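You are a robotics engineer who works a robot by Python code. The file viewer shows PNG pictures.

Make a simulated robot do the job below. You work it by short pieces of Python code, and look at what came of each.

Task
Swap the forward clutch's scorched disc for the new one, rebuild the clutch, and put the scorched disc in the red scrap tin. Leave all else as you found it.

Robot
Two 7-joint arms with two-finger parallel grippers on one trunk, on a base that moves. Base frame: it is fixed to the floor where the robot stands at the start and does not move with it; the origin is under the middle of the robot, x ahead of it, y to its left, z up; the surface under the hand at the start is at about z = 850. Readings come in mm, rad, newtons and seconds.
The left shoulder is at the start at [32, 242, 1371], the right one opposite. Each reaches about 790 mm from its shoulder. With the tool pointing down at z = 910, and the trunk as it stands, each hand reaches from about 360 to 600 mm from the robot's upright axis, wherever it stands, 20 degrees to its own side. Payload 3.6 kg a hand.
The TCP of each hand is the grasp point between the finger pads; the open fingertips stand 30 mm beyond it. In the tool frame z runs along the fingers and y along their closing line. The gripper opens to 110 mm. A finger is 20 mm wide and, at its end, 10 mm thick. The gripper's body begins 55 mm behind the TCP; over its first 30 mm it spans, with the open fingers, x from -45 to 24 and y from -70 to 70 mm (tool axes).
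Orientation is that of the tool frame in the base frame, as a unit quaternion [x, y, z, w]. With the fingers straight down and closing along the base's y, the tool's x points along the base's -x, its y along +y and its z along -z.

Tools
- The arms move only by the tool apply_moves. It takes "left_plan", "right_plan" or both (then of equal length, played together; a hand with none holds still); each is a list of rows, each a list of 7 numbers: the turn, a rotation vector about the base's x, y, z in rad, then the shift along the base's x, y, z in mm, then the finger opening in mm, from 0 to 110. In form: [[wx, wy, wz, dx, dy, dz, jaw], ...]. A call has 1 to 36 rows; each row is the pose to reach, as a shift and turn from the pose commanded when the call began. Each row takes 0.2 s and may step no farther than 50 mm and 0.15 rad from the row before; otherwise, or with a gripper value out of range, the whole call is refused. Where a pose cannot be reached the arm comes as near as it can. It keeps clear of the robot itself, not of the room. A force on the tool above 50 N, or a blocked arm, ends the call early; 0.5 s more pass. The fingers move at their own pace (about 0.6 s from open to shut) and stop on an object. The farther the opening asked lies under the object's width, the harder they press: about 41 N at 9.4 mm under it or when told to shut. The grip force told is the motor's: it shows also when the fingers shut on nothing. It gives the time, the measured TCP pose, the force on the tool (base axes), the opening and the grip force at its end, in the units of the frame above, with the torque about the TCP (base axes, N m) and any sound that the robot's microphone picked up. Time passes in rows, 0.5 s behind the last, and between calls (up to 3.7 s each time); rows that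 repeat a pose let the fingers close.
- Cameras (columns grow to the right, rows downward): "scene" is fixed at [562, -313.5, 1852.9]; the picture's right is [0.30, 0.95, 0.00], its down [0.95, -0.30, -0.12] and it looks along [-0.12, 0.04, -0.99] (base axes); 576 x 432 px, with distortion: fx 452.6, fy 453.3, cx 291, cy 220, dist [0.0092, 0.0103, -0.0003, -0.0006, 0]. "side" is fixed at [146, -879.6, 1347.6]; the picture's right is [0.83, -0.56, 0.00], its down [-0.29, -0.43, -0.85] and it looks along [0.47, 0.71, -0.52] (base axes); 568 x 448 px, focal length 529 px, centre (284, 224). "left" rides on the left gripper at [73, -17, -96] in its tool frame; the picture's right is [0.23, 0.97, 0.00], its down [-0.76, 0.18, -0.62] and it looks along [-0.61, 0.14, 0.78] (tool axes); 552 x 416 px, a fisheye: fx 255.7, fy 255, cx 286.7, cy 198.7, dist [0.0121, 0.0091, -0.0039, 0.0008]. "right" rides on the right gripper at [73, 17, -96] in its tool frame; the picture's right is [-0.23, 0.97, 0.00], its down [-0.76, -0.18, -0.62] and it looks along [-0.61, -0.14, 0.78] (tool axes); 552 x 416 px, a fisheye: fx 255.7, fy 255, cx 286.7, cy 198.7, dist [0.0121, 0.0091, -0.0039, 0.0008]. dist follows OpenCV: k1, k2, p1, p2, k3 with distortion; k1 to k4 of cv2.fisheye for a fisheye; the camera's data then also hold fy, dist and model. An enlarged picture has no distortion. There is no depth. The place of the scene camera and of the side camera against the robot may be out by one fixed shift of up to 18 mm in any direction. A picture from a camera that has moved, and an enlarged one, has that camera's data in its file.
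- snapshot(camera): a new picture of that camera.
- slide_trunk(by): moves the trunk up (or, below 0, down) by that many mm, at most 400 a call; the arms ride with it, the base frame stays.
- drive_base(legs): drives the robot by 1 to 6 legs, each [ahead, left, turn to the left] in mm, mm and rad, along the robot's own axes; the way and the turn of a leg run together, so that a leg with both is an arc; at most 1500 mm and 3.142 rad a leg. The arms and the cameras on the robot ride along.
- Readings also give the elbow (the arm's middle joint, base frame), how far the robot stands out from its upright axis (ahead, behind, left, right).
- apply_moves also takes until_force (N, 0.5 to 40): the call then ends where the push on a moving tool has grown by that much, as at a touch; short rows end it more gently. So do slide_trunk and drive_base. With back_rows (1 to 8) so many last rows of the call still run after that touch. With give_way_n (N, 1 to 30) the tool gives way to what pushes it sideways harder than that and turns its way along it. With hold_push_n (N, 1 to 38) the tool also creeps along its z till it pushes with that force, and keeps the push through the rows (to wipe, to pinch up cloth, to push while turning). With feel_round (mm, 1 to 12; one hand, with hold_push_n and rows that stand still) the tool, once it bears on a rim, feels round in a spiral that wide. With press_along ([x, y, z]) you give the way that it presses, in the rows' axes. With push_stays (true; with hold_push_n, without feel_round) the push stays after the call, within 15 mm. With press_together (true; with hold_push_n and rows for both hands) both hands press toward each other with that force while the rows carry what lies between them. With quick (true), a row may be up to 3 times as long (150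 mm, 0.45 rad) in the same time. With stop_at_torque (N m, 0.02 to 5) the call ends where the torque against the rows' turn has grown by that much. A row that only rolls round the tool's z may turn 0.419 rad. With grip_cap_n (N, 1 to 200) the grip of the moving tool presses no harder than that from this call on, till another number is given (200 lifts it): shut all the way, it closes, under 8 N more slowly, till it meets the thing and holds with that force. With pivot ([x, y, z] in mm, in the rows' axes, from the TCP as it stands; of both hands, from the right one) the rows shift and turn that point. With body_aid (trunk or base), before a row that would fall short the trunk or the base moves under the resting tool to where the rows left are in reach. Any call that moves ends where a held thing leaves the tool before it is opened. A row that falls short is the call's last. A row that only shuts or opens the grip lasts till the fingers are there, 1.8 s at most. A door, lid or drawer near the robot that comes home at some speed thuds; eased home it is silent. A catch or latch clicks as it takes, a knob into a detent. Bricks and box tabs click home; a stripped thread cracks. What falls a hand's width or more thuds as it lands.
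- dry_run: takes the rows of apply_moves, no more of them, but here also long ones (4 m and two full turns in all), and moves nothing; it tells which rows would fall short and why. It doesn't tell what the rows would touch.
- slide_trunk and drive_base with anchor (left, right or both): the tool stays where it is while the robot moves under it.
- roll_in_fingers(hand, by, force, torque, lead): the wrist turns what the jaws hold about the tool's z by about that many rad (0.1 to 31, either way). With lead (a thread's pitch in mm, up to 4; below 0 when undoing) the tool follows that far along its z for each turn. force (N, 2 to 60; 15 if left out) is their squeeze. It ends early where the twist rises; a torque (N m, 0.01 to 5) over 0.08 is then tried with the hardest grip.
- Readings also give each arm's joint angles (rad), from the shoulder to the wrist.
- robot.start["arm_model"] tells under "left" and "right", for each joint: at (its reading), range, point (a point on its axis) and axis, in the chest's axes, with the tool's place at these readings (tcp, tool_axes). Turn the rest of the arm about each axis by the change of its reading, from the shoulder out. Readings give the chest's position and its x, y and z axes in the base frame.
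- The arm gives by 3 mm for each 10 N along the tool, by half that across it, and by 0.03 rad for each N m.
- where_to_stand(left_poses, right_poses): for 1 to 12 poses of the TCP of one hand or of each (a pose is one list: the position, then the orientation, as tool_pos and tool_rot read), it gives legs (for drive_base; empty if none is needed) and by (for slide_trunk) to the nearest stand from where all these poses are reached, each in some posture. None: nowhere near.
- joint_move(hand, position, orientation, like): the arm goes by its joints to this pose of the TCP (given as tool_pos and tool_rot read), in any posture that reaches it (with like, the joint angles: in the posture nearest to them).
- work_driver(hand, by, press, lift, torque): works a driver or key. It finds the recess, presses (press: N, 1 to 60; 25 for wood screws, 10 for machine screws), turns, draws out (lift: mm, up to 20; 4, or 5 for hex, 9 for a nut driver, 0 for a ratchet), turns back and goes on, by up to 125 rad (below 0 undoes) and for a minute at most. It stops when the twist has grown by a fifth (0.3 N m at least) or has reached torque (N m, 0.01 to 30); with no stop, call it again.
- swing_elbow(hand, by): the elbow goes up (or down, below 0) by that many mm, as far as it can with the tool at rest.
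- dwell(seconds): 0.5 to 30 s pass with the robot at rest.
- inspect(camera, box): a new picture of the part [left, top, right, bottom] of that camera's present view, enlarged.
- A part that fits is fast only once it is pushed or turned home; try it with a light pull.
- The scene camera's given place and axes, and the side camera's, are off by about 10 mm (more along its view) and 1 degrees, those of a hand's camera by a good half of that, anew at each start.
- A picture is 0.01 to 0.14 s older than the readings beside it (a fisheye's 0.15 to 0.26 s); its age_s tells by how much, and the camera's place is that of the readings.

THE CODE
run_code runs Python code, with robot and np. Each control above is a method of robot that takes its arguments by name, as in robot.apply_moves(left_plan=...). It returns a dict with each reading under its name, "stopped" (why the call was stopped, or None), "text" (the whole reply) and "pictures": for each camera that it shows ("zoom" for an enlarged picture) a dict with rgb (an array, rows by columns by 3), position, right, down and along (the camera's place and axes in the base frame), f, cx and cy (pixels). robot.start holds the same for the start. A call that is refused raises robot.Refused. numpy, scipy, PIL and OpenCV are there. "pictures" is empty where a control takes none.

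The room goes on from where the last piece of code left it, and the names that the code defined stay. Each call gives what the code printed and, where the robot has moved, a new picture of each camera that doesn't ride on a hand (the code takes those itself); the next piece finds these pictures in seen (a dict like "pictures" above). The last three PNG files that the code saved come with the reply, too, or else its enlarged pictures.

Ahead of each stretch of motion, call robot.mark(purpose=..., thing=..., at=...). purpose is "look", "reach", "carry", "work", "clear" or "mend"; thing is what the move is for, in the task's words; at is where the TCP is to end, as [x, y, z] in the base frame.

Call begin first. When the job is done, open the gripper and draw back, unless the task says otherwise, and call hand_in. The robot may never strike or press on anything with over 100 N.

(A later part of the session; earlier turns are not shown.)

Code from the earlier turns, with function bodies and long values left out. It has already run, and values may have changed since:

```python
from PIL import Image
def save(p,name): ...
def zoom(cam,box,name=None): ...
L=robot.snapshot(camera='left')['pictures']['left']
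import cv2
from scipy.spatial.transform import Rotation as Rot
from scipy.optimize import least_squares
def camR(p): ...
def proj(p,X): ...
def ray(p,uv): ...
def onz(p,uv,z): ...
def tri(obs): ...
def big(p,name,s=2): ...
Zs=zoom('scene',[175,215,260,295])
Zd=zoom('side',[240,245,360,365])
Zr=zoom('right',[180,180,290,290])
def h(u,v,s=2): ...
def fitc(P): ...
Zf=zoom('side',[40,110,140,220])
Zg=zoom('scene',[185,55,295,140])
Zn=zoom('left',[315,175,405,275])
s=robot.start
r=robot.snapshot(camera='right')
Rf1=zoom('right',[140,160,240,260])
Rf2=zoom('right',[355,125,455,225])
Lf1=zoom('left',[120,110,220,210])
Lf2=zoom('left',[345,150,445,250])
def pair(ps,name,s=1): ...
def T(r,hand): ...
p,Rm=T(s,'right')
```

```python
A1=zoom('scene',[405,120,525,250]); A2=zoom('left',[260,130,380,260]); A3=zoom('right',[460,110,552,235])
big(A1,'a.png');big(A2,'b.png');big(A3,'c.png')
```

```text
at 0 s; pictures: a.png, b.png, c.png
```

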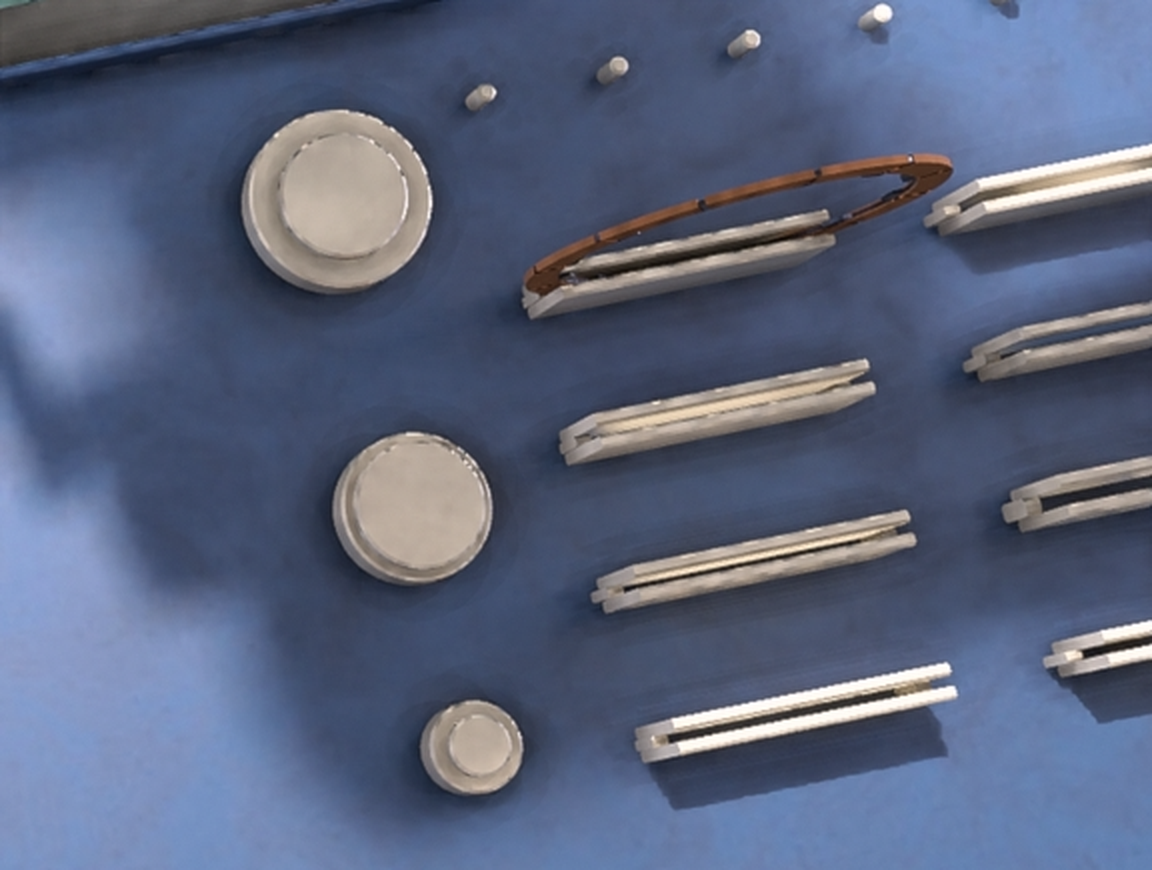

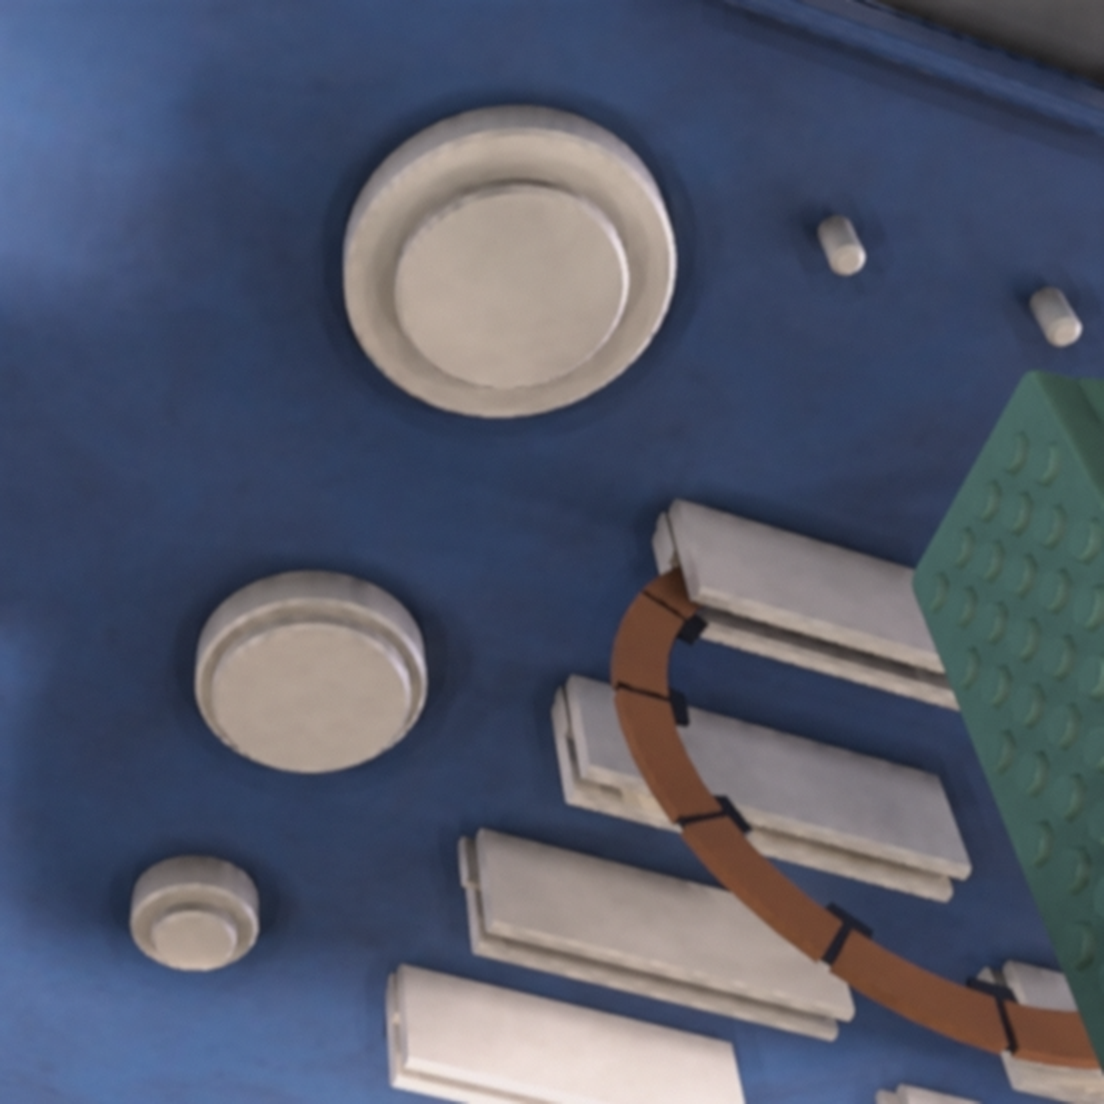

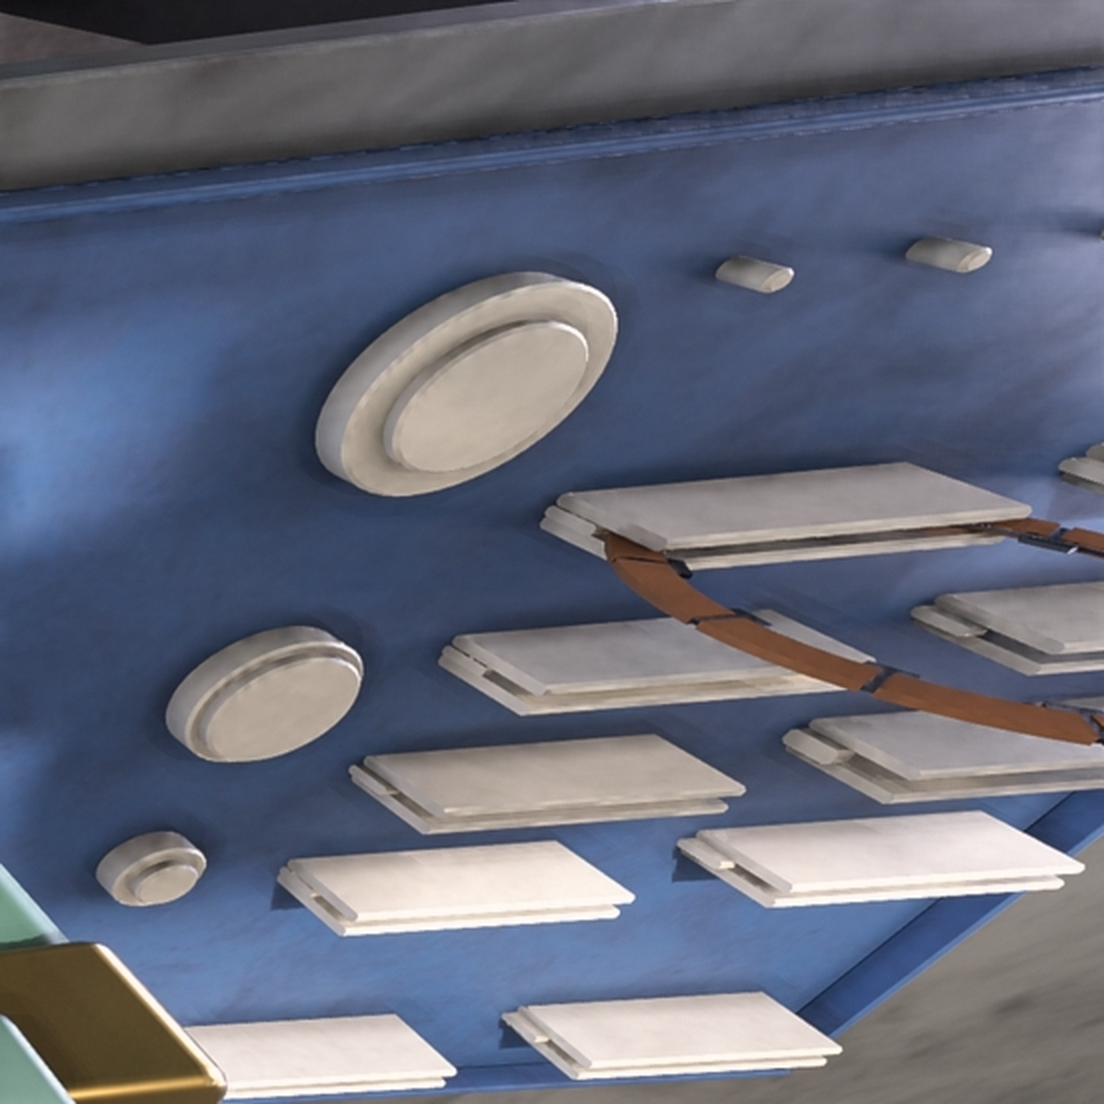

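```python
B1=zoom('side',[90,130,230,240]); B2=zoom('left',[0,110,90,215]); B3=zoom('scene',[290,120,380,190])
big(B1,'a.png');big(B2,'b.png');big(B3,'c.png')
```

```text
at 0 s; pictures: a.png, b.png, c.png
```

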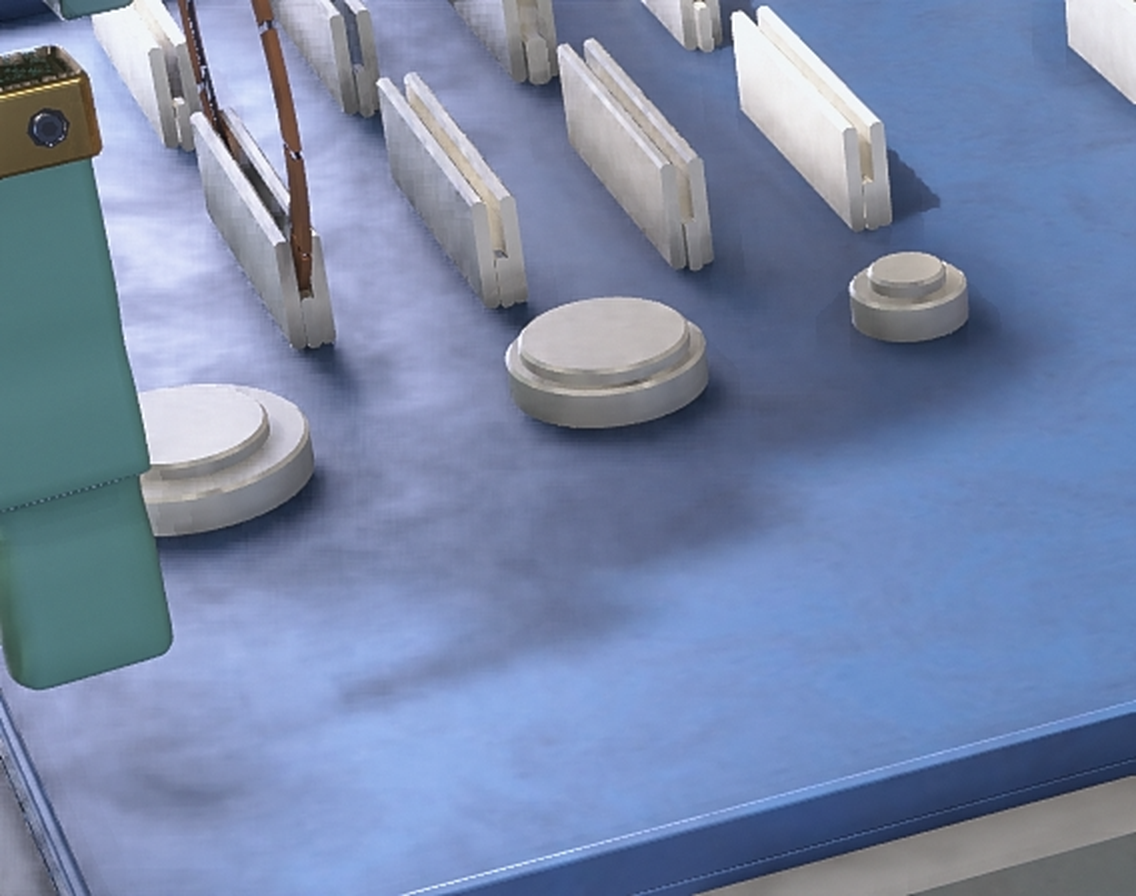

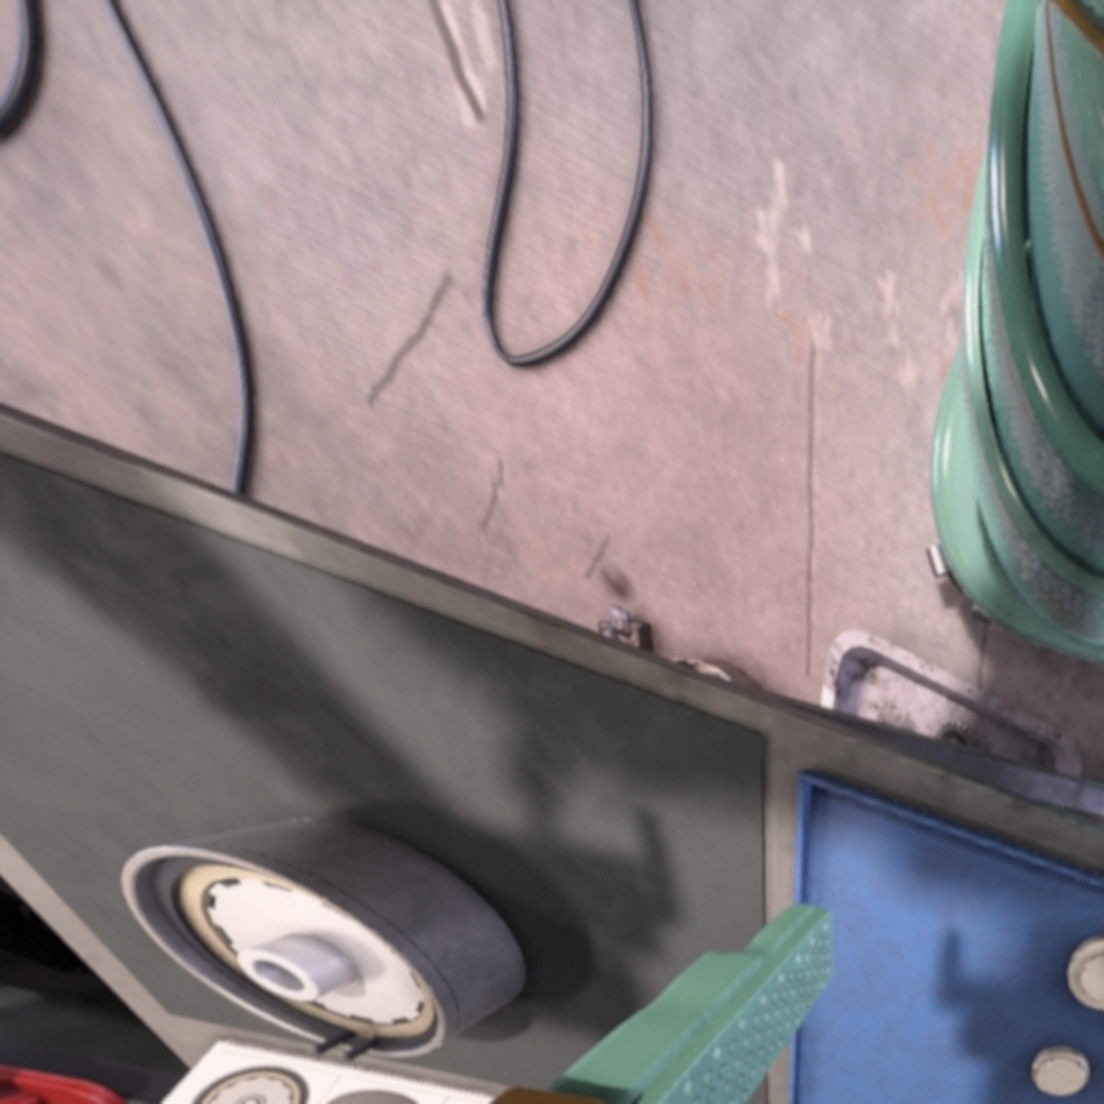

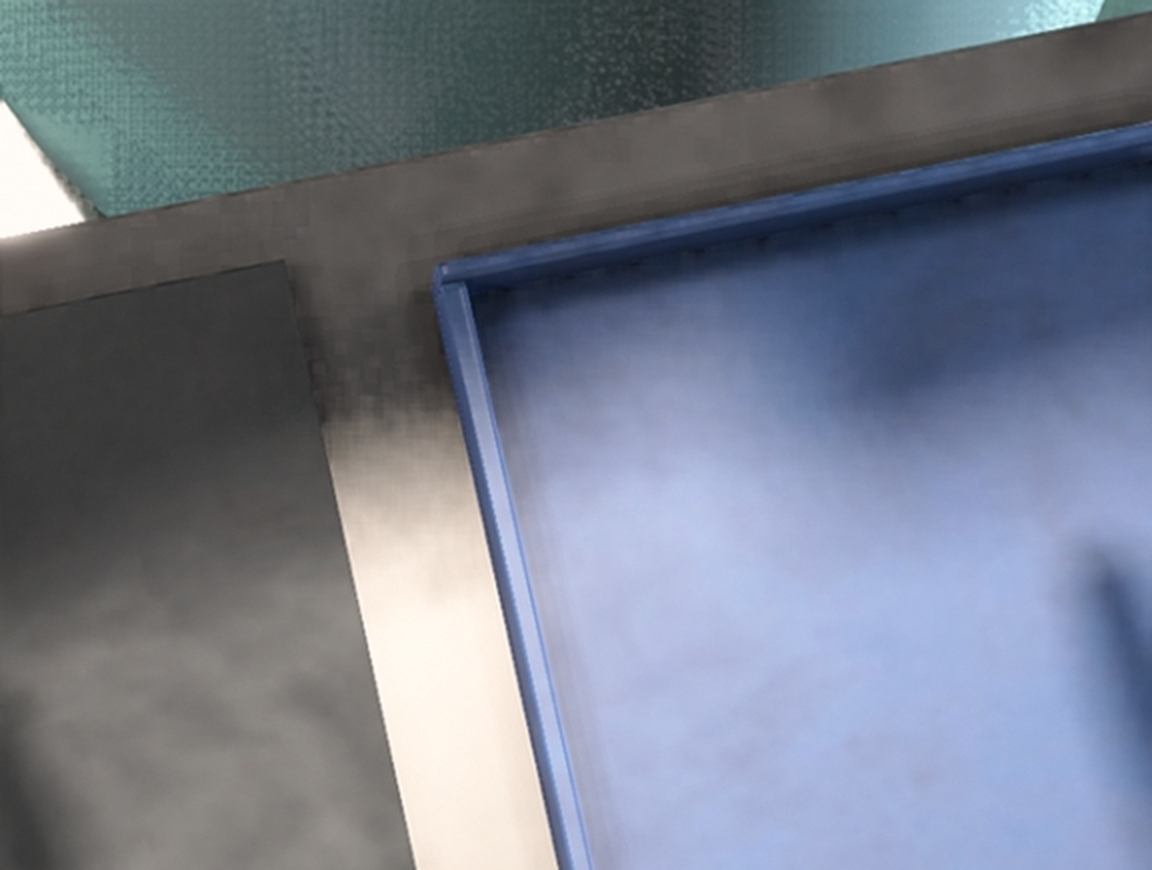

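```python
OBS=[]   # (cam, shot, pic, uv, name)
SHOT={}  # shot -> dict(hand->(p,R))
def addshot(name,r): SHOT[name]={hd:T(r,hd) for hd in ('left','right')}
addshot('s0',s)
def ob(cam,shot,pic,d,sc=2):
    meta={k:v for k,v in pic.items() if k!='rgb'}
    for n,uv in d.items():
        o,dd=ray(meta,h(*uv,sc)); OBS.append((cam,shot,meta,camR(meta)@dd,n))
ob('scene','s0',Zs,{'boss':(548,416),'earR':(563,765),'earL':(655,748)})
ob('side','s0',Zd,{'boss':(561,229),'earR':(894,141),'earL':(842,92)})
ob('right','s0',Zr,{'boss':(552,688),'earR':(594,912),'earL':(681,908)})
ob('left','s0',B2,{'boss':(276,974),'mat1':(766,735),'earR':(320,1049),'earL':(350,1056)})
ob('scene','s0',B3,{'mat1':(285,260)})
ob('scene','s0',A1,{'p1':(343,194),'p2':(419,503),'p3':(479,744),'pin1':(487,93),'pin2':(618,66)})
ob('left','s0',A2,{'p1':(512,289),'p2':(311,698),'p3':(194,940),'pin1':(848,260),'pin2':(1065,331)})
ob('right','s0',A3,{'p1':(492,399),'p2':(284,710),'p3':(167,885),'pin1':(776,280),'pin2':(975,260)})
ob('side','s0',B1,{'p2':(603,335),'p3':(907,268)})
# fingertip pad corners: name = ('f',hand,sx,sy)
ob('right','s0',Rf1,{('f','right',1,-55):(326,114),('f','right',-1,-55):(388,228)},1)
ob('right','s0',Rf2,{('f','right',1,55):(124,151),('f','right',-1,55):(121,286)},1)
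ob('left','s0',Lf1,{('f','left',1,-55):(363,173),('f','left',-1,-55):(370,312)},1)
ob('left','s0',Lf2,{('f','left',1,55):(168,150),('f','left',-1,55):(99,265)},1)
ob('side','s0',Zf,{('f','right',1,55):(343,510),('f','right',-1,55):(476,480)})
ob('scene','s0',Zg,{('f','right',-1,-55):(328,757),('f','right',-1,55):(942,570)})
CAMS=['scene','side','left','right']
MOUNT={}
for hd,P in (('left',Lf1),('right',Rf1)):
    p,Rm=T(s,hd); Rc=camR(P)@Rm; u,_,vt=np.linalg.svd(Rc); MOUNT[hd]=(np.array([73,17 if hd=='right' else -17,-96.]),u@vt)
CAL={c:np.zeros(6) for c in CAMS}
def orth(M): u,_,vt=np.linalg.svd(M); return u@vt
def campose(cam,meta,cal,tool=None):
    c=cal[cam]; dR=Rot.from_rotvec(c[3:]).as_matrix()
    if cam in('scene','side'): return meta['position']+c[:3], dR@orth(camR(meta))
    p,Rm=tool; return p+Rm@(MOUNT[cam][0]+c[:3]), dR@MOUNT[cam][1]@Rm.T
def BA(extra=None,verbose=True):
    global CAL,PT,SH
    names=sorted({o[4] for o in OBS if isinstance(o[4],str)})
    shots=sorted({(o[1],o[0]) for o in OBS if o[0] in('left','right')}|{(o[1],o[4][1]) for o in OBS if not isinstance(o[4],str)})
    x0=[np.zeros(24),np.array([10,30,0.])]
    for n in names:
        A=np.zeros((3,3));b=np.zeros(3)
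        for o in OBS:
            if o[4]==n:
                d=camR(o[2]).T@o[3];M=np.eye(3)-np.outer(d,d);A+=M;b+=M@o[2]['position']
        x0.append(np.linalg.solve(A+1e-6*np.eye(3),b))
    x0.append(np.zeros(6*len(shots))); x0=np.concatenate(x0)
    def unpack(x):
        cal={c:x[6*i:6*i+6] for i,c in enumerate(CAMS)}; fg=x[24:27]
        pt={n:x[27+3*i:30+3*i] for i,n in enumerate(names)}; k=27+3*len(names); sh={}
        for i,(sn,hd) in enumerate(shots):
            e=x[k+6*i:k+6*i+6];p,Rm=SHOT[sn][hd]; sh[(sn,hd)]=(p+e[:3],Rot.from_rotvec(e[3:]).as_matrix()@Rm,e)
        return cal,fg,pt,sh
    def res(x,show=False):
        cal,fg,pt,sh=unpack(x);out=[]
        for cam,sn,meta,dc,n in OBS:
            o,Rc=campose(cam,meta,cal,sh[(sn,cam)][:2] if cam in('left','right') else None)
            if isinstance(n,str):X=pt[n]
            else:
                p,Rm,_=sh[(sn,n[1])];X=p+Rm@np.array([n[2]*fg[0],n[3]+np.sign(n[3])*fg[2],fg[1]])
            c=Rc@(X-o); e=c-dc*(c@dc); sig=0.25+0.0004*np.linalg.norm(c); out+=list(e/sig)
            if show and np.linalg.norm(e)>show: print(cam,sn,n,round(np.linalg.norm(e),2))
        for c in CAMS:
            st,sr=(8,0.012) if c in('scene','side') else (4,0.008)
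            out+=list(cal[c][:3]/st)+list(cal[c][3:]/sr)
        out+=[(fg[0]-10)/0.7,(fg[1]-30)/0.5,fg[2]/0.7]
        for v in sh.values(): out+=list(v[2][:3]/0.7)+list(v[2][3:]/0.002)
        if extra: out+=extra(pt,sh)
        return np.array(out)
    sol=least_squares(res,x0,loss='soft_l1',f_scale=2.0,x_scale='jac')
    CAL,fg,PT,SH=unpack(sol.x)
    if verbose:
        res(sol.x,0.7); print('cost',round(sol.cost,1),'finger',fg.round(2))
        for c in CAMS: print(c,CAL[c][:3].round(1),np.degrees(CAL[c][3:]).round(2))
        for n in names: print(n,PT[n].round(1))
        for k,v in SH.items(): print(k,v[2][:3].round(1),np.degrees(v[2][3:]).round(2))
lev=lambda pt,sh:[(pt['pin1'][2]-pt['pin2'][2])/0.3,(pt['earR'][2]-pt['earL'][2])/0.3,(pt['p1'][2]-pt['p2'][2])/1,(pt['p3'][2]-pt['p2'][2])/1]
BA(lev)
```

```text
left s0 boss 0.99
right s0 ('f', 'right', -1, 55) 0.79
cost 22.8 finger [ 9.73 29.85  0.7 ]
scene [ -6.6 -11.8 -14.9] [ 0.01  0.01 -0.14]
side [  0.8 -15.2   1.6] [ 0.88 -0.4  -0.3 ]
left [-2.1  4.1  6.8] [-0.09 -0.    0.38]
right [6.2 1.8 1.8] [0.19 0.09 0.98]
boss [ 467.2 -458.5  927.8]
earL [ 531.8 -456.3  928.6]
earR [ 529.8 -472.9  928.5]
mat1 [ 284.6 -191.2  849.2]
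p1 [384.4  49.5 865.3]
p2 [489.   38.5 865.3]
p3 [569.2  30.2 865.3]
pin1 [366.  107.5 862.1]
pin2 [370.5 152.6 862.2]
('s0', 'left') [-0.1  0.   0.1] [-0.06  0.01  0.07]
('s0', 'right') [0.1 0.1 0. ] [ 0.03 -0.02 -0.06]
at 0 s; pictures: none, as the robot has not moved
```

```python
def fix(pic,cam,tool=None):
    o,Rc=campose(cam,pic,CAL,tool); q=dict(pic); q.update(position=o,right=Rc[0],down=Rc[1],along=Rc[2]); return q
tR=SH[('s0','right')][:2]; tL=SH[('s0','left')][:2]
zs,zd,zr=fix(Zs,'scene'),fix(Zd,'side'),fix(Zr,'right',tR)
def circfit(obs,z0=910):
    def f(x):
        return [np.hypot(*(onz(p,h(*u),x[2])[:2]-x[:2]))-x[3] for p,us in obs for u in us]
    P=onz(obs[0][0],h(*obs[0][1][0]),z0)
    c=np.mean([onz(p,h(*u),z0) for p,us in obs for u in us],0)
    so=least_squares(f,[c[0],c[1],z0,50]); return so.x.round(2),np.round(so.fun,1)
print('rim out',circfit([(zs,[(168,430),(560,33),(560,812),(946,420),(285,150),(280,700)]),(zd,[(141,300),(560,38),(979,305),(300,88),(850,105)]),(zr,[(640,884),(979,690),(250,775)])]))
print('tan in',circfit([(zs,[(290,430),(575,147),(570,702),(846,420)]),(zd,[(261,345),(565,148),(857,345),(560,528)]),(zr,[(272,540),(870,610),(640,776),(540,379)])]))
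print('snap in',circfit([(zs,[(244,430),(570,101),(540,747),(887,420)]),(zd,[(213,320),(560,113),(906,335),(560,544)]),(zr,[(222,545),(914,620),(560,810),(540,360)])]))
print('hub notch corners')
for a,b in [((581,696),(606,765)),((514,694),(541,762))]: print(tri([(zs,h(*a)),(zr,h(*b))]))
print('ear base',tri([(zd,h(868,232)),(zr,h(618,810)),(zs,h(590,747))]),tri([(zd,h(822,182)),(zr,h(681,808)),(zs,h(645,735))]))
def draw(p,polys,name,sc=2,col=(255,0,0)):
    im=np.array(Image.fromarray(p['rgb']).resize((p['rgb'].shape[1]*sc,p['rgb'].shape[0]*sc),Image.LANCZOS))
    for P in polys:
        uv=(proj(p,P)+0.5)*sc-0.5
        for u in uv:
            if np.all(np.abs(u)<1e4): cv2.circle(im,(int(round(u[0])),int(round(u[1]))),1,col,-1)
    if name: Image.fromarray(im).save(name)
    return im
def circ(c,r,z,n=90): a=np.linspace(0,2*np.pi,n,endpoint=False); return np.c_[c[0]+r*np.cos(a),c[1]+r*np.sin(a),np.full(n,z)]
a1,a2,a3,b1,zn,zf=fix(A1,'scene'),fix(A2,'left',tL),fix(A3,'right',tR),fix(B1,'side'),fix(Zn,'left',tL),fix(Zf,'side')
print('disc grooves outer')
print(tri([(a2,h(616,686)),(a3,h(692,622)),(a1,h(530,272))]))
print(tri([(a2,h(680,824)),(a3,h(866,690)),(a1,h(597,239))]))
print(tri([(a2,h(827,962)),(a3,h(1095,740)),(a1,h(701,205))]))
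print(tri([(a2,h(1013,1050)),(a1,h(817,174))]))
print('rack corners',tri([(a2,h(678,501)),(a3,h(565,494))]),tri([(a2,h(695,598)),(a3,h(668,548)),(b1,h(280,243))]),tri([(a3,h(1029,512)),(b1,h(195,114)),(a1,h(828,213))]))
```

```text
rim out (array([ 467.66, -458.42,  917.13,   72.65]), array([-0.3, -0.2, -0.1, -0. , -0.3, -0.4,  0.4, -1.2, -0.3,  0.1,  1.3,
       -0.8,  0.6,  1.3]))
tan in (array([ 467.79, -458.38,  905.9 ,   52.39]), array([-0.2, -0.2, -0. ,  0.3,  0.4, -0.7, -0.5,  0.1,  0.3,  0.1,  0.7,
       -0.2]))
snap in (array([ 467.88, -458.39,  908.81,   60.2 ]), array([-0. ,  0.5,  0.5,  0.5,  0.8, -1.5, -0.1, -0.6,  0.2,  0.3,  0.3,
       -0.9]))
hub notch corners
(array([ 517.70697334, -470.50543899,  904.49580324]), [0.0, 0.0])
(array([ 513.62689686, -482.20650335,  905.02326227]), [0.1, 0.1])
ear base (array([ 527.24699528, -470.82990994,  908.11139305]), [0.2, 0.1, 0.2]) (array([ 527.55101884, -458.44275937,  910.44096353]), [1.4, 1.2, 2.0])
disc grooves outer
(array([433.58995818,  79.85166168, 911.58839146]), [0.5, 0.4, 0.8])
(array([434.62202686,  87.76726123, 943.49721195]), [0.1, 0.1, 0.1])
(array([437.33016285, 110.13596057, 966.33971865]), [0.5, 0.4, 0.2])
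(array([439.95780353, 140.77035258, 976.69870605]), [0.4, 0.4])
rack corners (array([430.71857988, 100.9564373 , 851.88967982]), [0.1, 0.1]) (array([431.25383402,  99.55317466, 882.81795544]), [0.3, 0.3, 0.6]) (array([440.52878868, 190.3181769 , 881.70846694]), [0.4, 0.3, 0.1])
at 0 s; pictures: none, as the robot has not moved
```

```python
G=np.array([[433.6,79.85,911.6],[434.6,87.8,943.5],[437.3,110.1,966.3],[439.96,140.8,976.7]])
ang=np.arctan2(9.3,90.8); ey=np.array([np.sin(ang),np.cos(ang),0]); ex=np.array([np.cos(ang),-np.sin(ang),0]); print(np.degrees(ang),G@ex)
def onpl(p,uv,P0,n): o,d=ray(p,uv); return o+d*((P0-o)@n)/(d@n)
P0=G.mean(0)-ex*1.0
def yz(p,u): X=onpl(p,h(*u),P0,ex); return np.array([X@ey,X[2]])
outer=[yz(zn,u) for u in [(232,266),(196,330),(194,385),(222,470),(274,556),(350,650),(457,732),(580,805),(692,846),(790,863)]]
inner=[yz(zn,u) for u in [(268,340),(262,380),(285,470),(395,600),(440,645),(560,728),(620,760),(750,790)]]
print(fitc(outer),fitc(inner)); c=fitc(outer)[0]
for a,b in [((311,305),(293,331)),((286,400),(286,435)),((335,522),(368,566)),((473,658),(519,692)),((644,748),(698,769))]:
    A,B=yz(zn,a)-c,yz(zn,b)-c; print(np.linalg.norm(A).round(1),np.linalg.norm(B).round(1),np.linalg.norm(A-B).round(1),np.degrees(np.arctan2(*(A+B)[::-1])).round(1))
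sc0=fix(robot.start['pictures']['scene'],'scene')
print('mat',[onz(sc0,u,850).round() for u in [(103,181),(130,352),(347,308),(313,141)]])
print('tin',[onz(sc0,u,880).round() for u in [(366,334),(469,314),(488,393),(381,413)]])
print('tray',[onz(sc0,u,862).round() for u in [(324,142),(362,321),(561,96)]])
print('chart',[onz(sc0,u,850).round() for u in [(143,359),(339,319)]])
print('table',[onz(sc0,u,850).round() for u in [(90,178),(300,139),(560,85),(400,419)]])
q=[0,1,0,0]
for ps in ([[531,-465,949],[468,-458,910],[380,-280,880]],[[531,-465,949],[468,-458,910],[380,-280,880],[760,-60,900]],[[760,-60,900]]):
    print(robot.where_to_stand(right_poses=[p+q for p in ps])['text'])
print(robot.where_to_stand(left_poses=[[760,-60,900]+q])['text'])
```

```text
5.84800780363539 [423.20750323 423.39227448 423.80607881 423.32421643]
(array([185.4, 916.4]), np.float64(62.18), array([ 0. ,  0.1,  0.1, -0.3, -0.4,  0.7, -0.2,  0.1, -0.1, -0. ])) (array([188. , 913.4]), np.float64(53.31), array([-0.3,  0.2,  0.9, -1.1, -0.3,  0.2,  0.8, -0.3]))
49.5 48.9 9.1 -146.5
47.6 48.7 8.1 -177.6
47.5 47.6 8.1 153.0
46.8 47.3 7.2 121.6
46.8 48.1 7.8 90.4
mat [array([ 232., -661.,  850.]), array([ 606., -699.,  850.]), array([ 658., -232.,  850.]), array([ 285., -189.,  850.])]
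tin [array([ 717., -214.,  880.]), array([743.,   3., 880.]), array([902., -15., 880.]), array([ 874., -235.,  880.])]
tray [array([ 298., -168.,  862.]), array([ 692., -211.,  862.]), array([358., 369., 862.])]
chart [array([ 629., -677.,  850.]), array([ 675., -256.,  850.])]
table [array([ 217., -686.,  850.]), array([ 272., -215.,  850.]), array([331., 385., 850.]), array([ 907., -198.,  850.])]
legs: []
by: -300.0
legs: [[0.0, 0.0, 1.047]]
by: -200.0
legs: [[0.0, 0.0, 1.047]]
by: -300.0
legs: [[0.0, 0.0, -1.047]]
by: -400.0
at 0 s; pictures: scene, side
```

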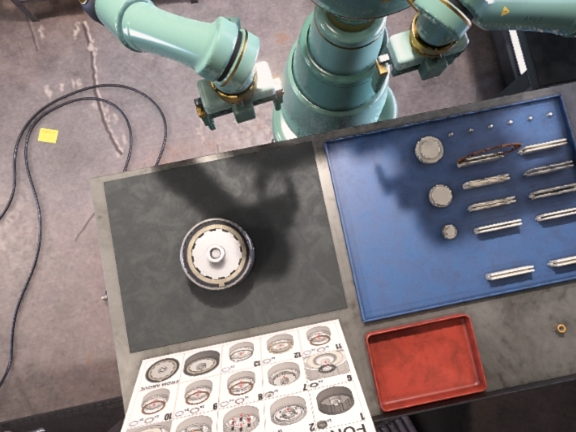

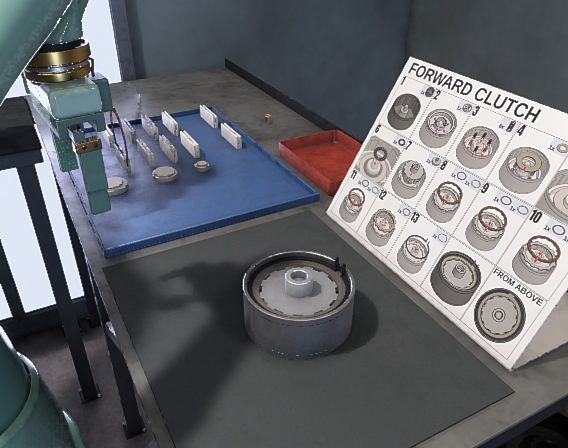

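```python
big(zoom('left',[170,0,480,130]),'a.png',1)
big(zoom('side',[0,230,220,448]),'b.png',1)
big(zoom('side',[285,255,350,305]),'c.png',2)
```

```text
at 0 s; pictures: a.png, b.png, c.png
```

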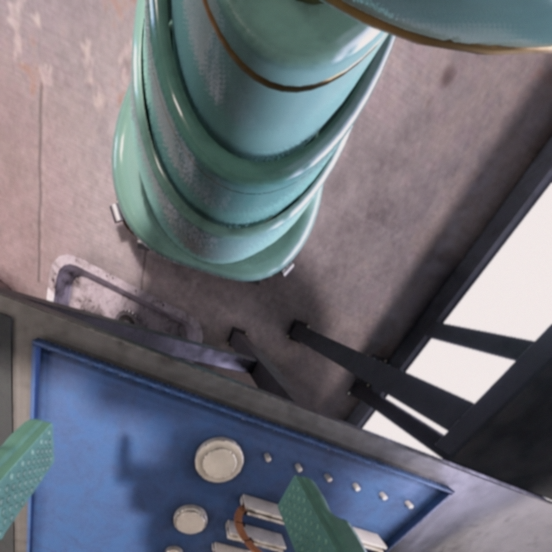

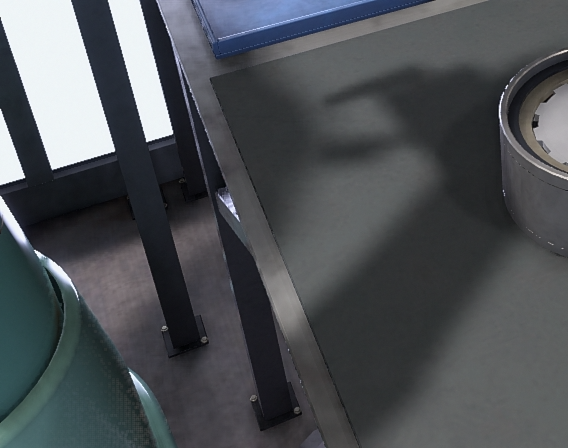

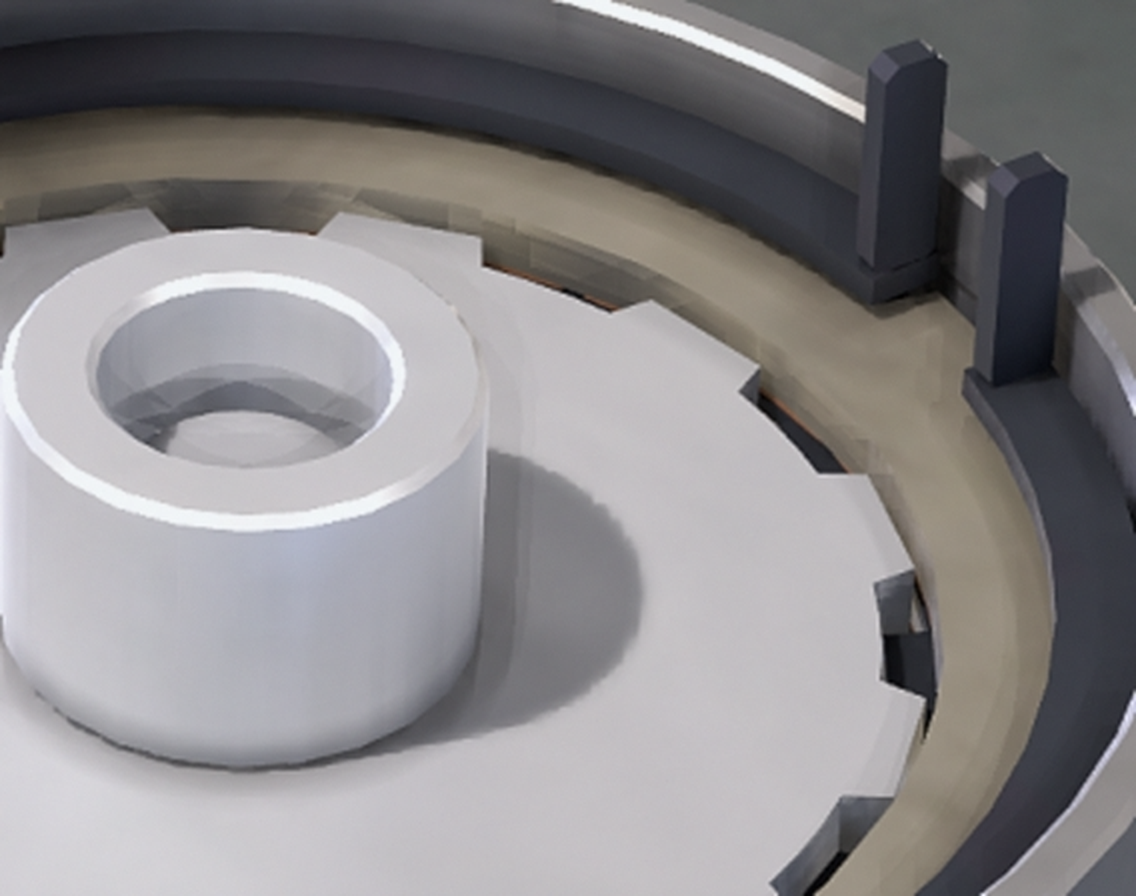

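```python
RD=Rot.from_quat([0,1,0,0])
def down(yaw_deg): return Rot.from_euler('z',yaw_deg,degrees=True)*RD
last=robot.start
CMD={hd:[np.array(last[hd+'_tool_pos'],float),Rot.from_quat(last[hd+'_tool_rot']),110.] for hd in('left','right')}
def rel(hand,p,R,j): return list((R*CMD[hand][1].inv()).as_rotvec())+list(np.array(p,float)-CMD[hand][0])+[float(np.clip(j,0,110))]
def dry(hand,poses):
    r=robot.dry_run(**{hand+'_plan':[rel(hand,*q) for q in poses]}); print(r['text'])
dry('right',[([480,-440,1020],down(-5.7),40),([531,-464.6,949],down(-5.7),40)])
dry('right',[([468,-458,1000],down(-5.7),40),([468,-458,905],down(-5.7),40)])
dry('right',[([323,-576,1000],down(-5.7),40),([323,-576,910],down(-5.7),40)])
dry('right',[([532,-306,1000],down(-5.7),40),([532,-306,880],down(-5.7),40)])
```

```text
every row is in reach
every row is in reach
every row is in reach
every row is in reach
at 0 s; pictures: scene, side
```

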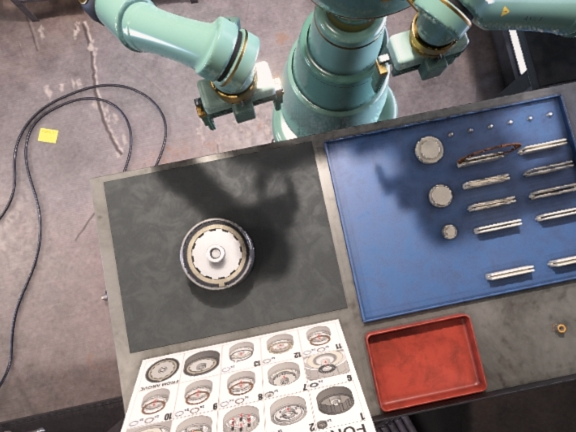

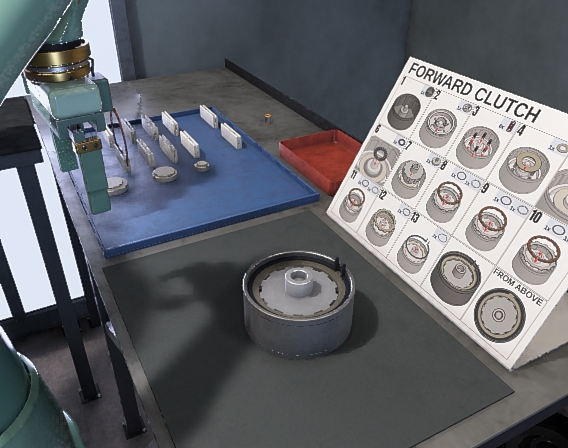

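```python
from scipy.spatial.transform import Slerp
LOG=[]
def mkpath(hand,wps,vmax=40,wmax=0.12,blend=25,n=None,nmin=2):
    P=[CMD[hand][0]]+[np.array(w[0],float) for w in wps]; Rs=[CMD[hand][1]]+[w[1] for w in wps]; J=[CMD[hand][2]]+[w[2] for w in wps]
    seg=[max(np.linalg.norm(P[i+1]-P[i]),(Rs[i+1]*Rs[i].inv()).magnitude()*vmax/wmax,1e-3) for i in range(len(wps))]
    S=np.r_[0,np.cumsum(seg)]; sl=Slerp(S,Rot.concatenate(Rs)); P=np.array(P)
    if n is None: n=max(nmin,int(np.ceil(S[-1]/vmax*1.2))+1)
    tt=np.linspace(0,1,201); a=min(0.5,max(0.15,2.0/n)); v=np.clip(np.minimum(tt,1-tt)/a,0,1)+0.15; c=np.r_[0,np.cumsum((v[1:]+v[:-1])/2)]; c/=c[-1]
    out=[]
    for k in range(1,n+1):
        sk=np.interp(k/n,tt,c)*S[-1]; b=min(blend,sk,S[-1]-sk); ss=np.clip(sk+np.linspace(-b,b,9),0,S[-1])
        p=np.array([np.interp(ss,S,P[:,i]).mean() for i in range(3)])
        out.append((p,sl(ss).mean(),float(np.interp(sk,S,J))))
    return out
def show(r,hand='right'):
    p,Rm=T(r,hand); e=(Rot.from_matrix(Rm)*CMD[hand][1].inv()).as_rotvec()
    print('t',r['t'],hand,'pos',p,'err',(p-CMD[hand][0]).round(1),np.degrees(e).round(2),'F',r[hand+'_ft_force'],'M',r[hand+'_moment'],'gap',r[hand+'_finger_gap'],'gf',r[hand+'_finger_force'],'STOP:',r['stopped'],[ (k,r[k]) for k in r if 'sound' in k or 'mic' in k or 'heard' in k])
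def play(plans,quiet=False,**kw):
    global last
    r=robot.apply_moves(**{hd+'_plan':[rel(hd,*q) for q in ps] for hd,ps in plans.items()},**kw); last=r; LOG.append(r)
    for hd,ps in plans.items():
        if r['stopped']: CMD[hd]=[np.array(r[hd+'_tool_pos'],float),Rot.from_quat(r[hd+'_tool_rot']),ps[-1][2]]
        else: CMD[hd]=[np.array(ps[-1][0],float),ps[-1][1],ps[-1][2]]
        if not quiet: show(r,hd)
    return r
def go(hand,wps,hold=0,pk={},**kw):
    ps=mkpath(hand,wps,**pk); ps+= [ps[-1]]*hold
    return play({hand:ps},**kw)
robot.mark(purpose='reach',thing="snap ring's ears",at=[531,-464.6,949])
r=go('right',[([528,-464.3,1090],down(-5.7),36)])
print(r['text'])
```

```text
t 2.7 right pos [ 527.4 -463.7 1089.7] err [-0.6  0.6 -0.3] [ 0.11 -0.12  0.2 ] F [0.2, 0.1, -0.4] M [0.03, 0.01, -0.02] gap 35.6 gf 0.1 STOP: None []
t: 2.7
left_tool_pos: [283.9, -23.3, 1097.5]
left_tool_rot: [0.001, 1.0, 0.0, 0.0]
left_ft_force: [0.5, 1.5, 0.2]
left_moment: [-0.02, 0.01, -0.01]
left_finger_gap: 110.3
left_finger_force: 0.0
left_joint angles: [1.121, 0.148, -1.429, 1.993, 1.981, -2.283, 2.588]
left_elbow: [312.8, 259.1, 1227.8]
right_tool_pos: [527.4, -463.7, 1089.7]
right_tool_rot: [0.048, 0.999, 0.001, 0.001]
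right_ft_force: [0.2, 0.1, -0.4]
right_moment: [0.03, 0.01, -0.02]
right_finger_gap: 35.6
right_finger_force: 0.1
right_joint angles: [0.876, 0.483, -0.009, 1.03, 2.531, 2.468, 2.033]
right_elbow: [259.5, -386.7, 1207.9]
right joints allow a turn about the tool's z of: [1.222, -5.236]
trunk travel left (down, up): [-485.0, 278.0]
robot x, y, heading: [-0.3, 3.5, -0.001]
stands out: [583.0, 278.0, 322.0, 523.0]
chest position: [12.8, 0.7, 1370.8]
chest axes: [[0.9995, 0.0, -0.0329], [0.0, 1.0, 0.0003], [0.0329, -0.0003, 0.9995]]
at 3 s; pictures: scene, side
```

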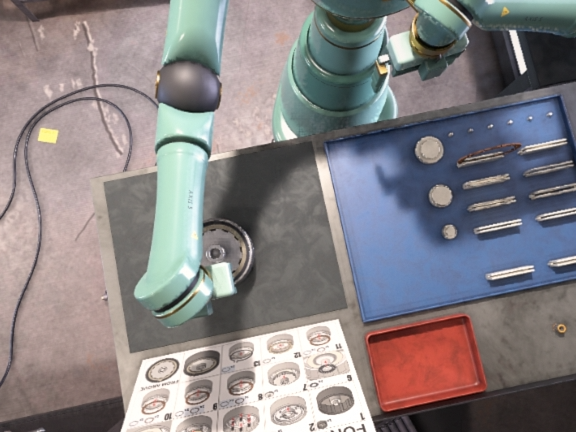

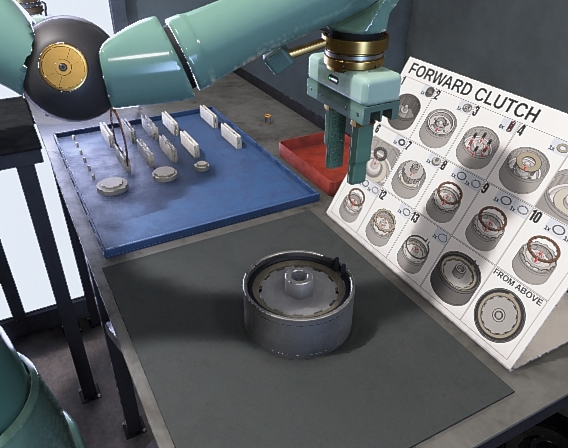

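```python
addshot('s1',r)
H1=robot.snapshot(camera='right')['pictures']['right']
p,Rm=T(r,'right'); print(Rm.T@(H1['position']-p))
def zat(cam,X,half,tool=None,base=None):
    base=base or BASE[cam]
    uv=proj(fix(base,cam,tool),X)[0]; W,Hh=base['rgb'].shape[1],base['rgb'].shape[0]
    box=[max(0,uv[0]-half),max(0,uv[1]-half),min(W,uv[0]+half),min(Hh,uv[1]+half)]
    return zoom(cam,[int(round(b)) for b in box])
BASE={'scene':robot.start['pictures']['scene'],'side':robot.start['pictures']['side'],'right':H1,'left':L}
C0=np.array([467.8,-458.4])
C1=zat('right',[475,-458,915],80,T(r,'right'))
D1=zoom('side',[305,110,395,200])
r=robot.slide_trunk(by=-100); last=r; print(r['text'])
for hd in('left','right'): CMD[hd][0]=CMD[hd][0]+[0,0,-100]; show(r,hd)
addshot('s2',r)
C2=zat('right',[505,-462,918],75,T(r,'right'))
big(C1,'a.png');big(C2,'b.png');big(D1,'c.png')
```

```text
[ 71.37530568  16.11109879 -94.70236657]
t: 4.5
left_tool_pos: [283.9, -23.4, 997.5]
left_tool_rot: [0.001, 1.0, 0.0, 0.0]
left_ft_force: [-0.3, 0.1, 0.5]
left_moment: [0.0, -0.01, -0.02]
left_finger_gap: 110.3
left_finger_force: 0.1
left_joint angles: [1.752, 0.065, -1.936, 2.04, 1.906, -1.429, 2.381]
left_elbow: [364.1, 235.9, 1295.8]
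right_tool_pos: [527.1, -465.6, 990.9]
right_tool_rot: [0.049, 0.999, 0.001, 0.001]
right_ft_force: [0.4, 0.3, 1.2]
right_moment: [0.03, -0.03, -0.03]
right_finger_gap: 35.6
right_finger_force: 0.0
right_joint angles: [1.002, 0.101, 0.682, 1.152, 1.646, 2.506, 1.534]
right_elbow: [311.5, -291.1, 1102.2]
trunk travel left (down, up): [-385.0, 378.0]
robot x, y, heading: [-0.3, 3.5, -0.001]
stands out: [580.0, 278.0, 307.0, 522.0]
chest position: [29.2, -0.1, 1273.5]
chest axes: [[0.9967, 0.0, -0.0811], [0.0, 1.0, 0.0001], [0.0811, -0.0001, 0.9967]]
t 4.5 left pos [283.9 -23.4 997.5] err [ 0.1 -0.3  0. ] [0. 0. 0.] F [-0.3, 0.1, 0.5] M [0.0, -0.01, -0.02] gap 110.3 gf 0.1 STOP: None []
t 4.5 right pos [ 527.1 -465.6  990.9] err [-0.9 -1.3  0.9] [ 0.11 -0.12  0.08] F [0.4, 0.3, 1.2] M [0.03, -0.03, -0.03] gap 35.6 gf 0.0 STOP: None []
at 4 s; pictures: scene, side, a.png, b.png, c.png
```

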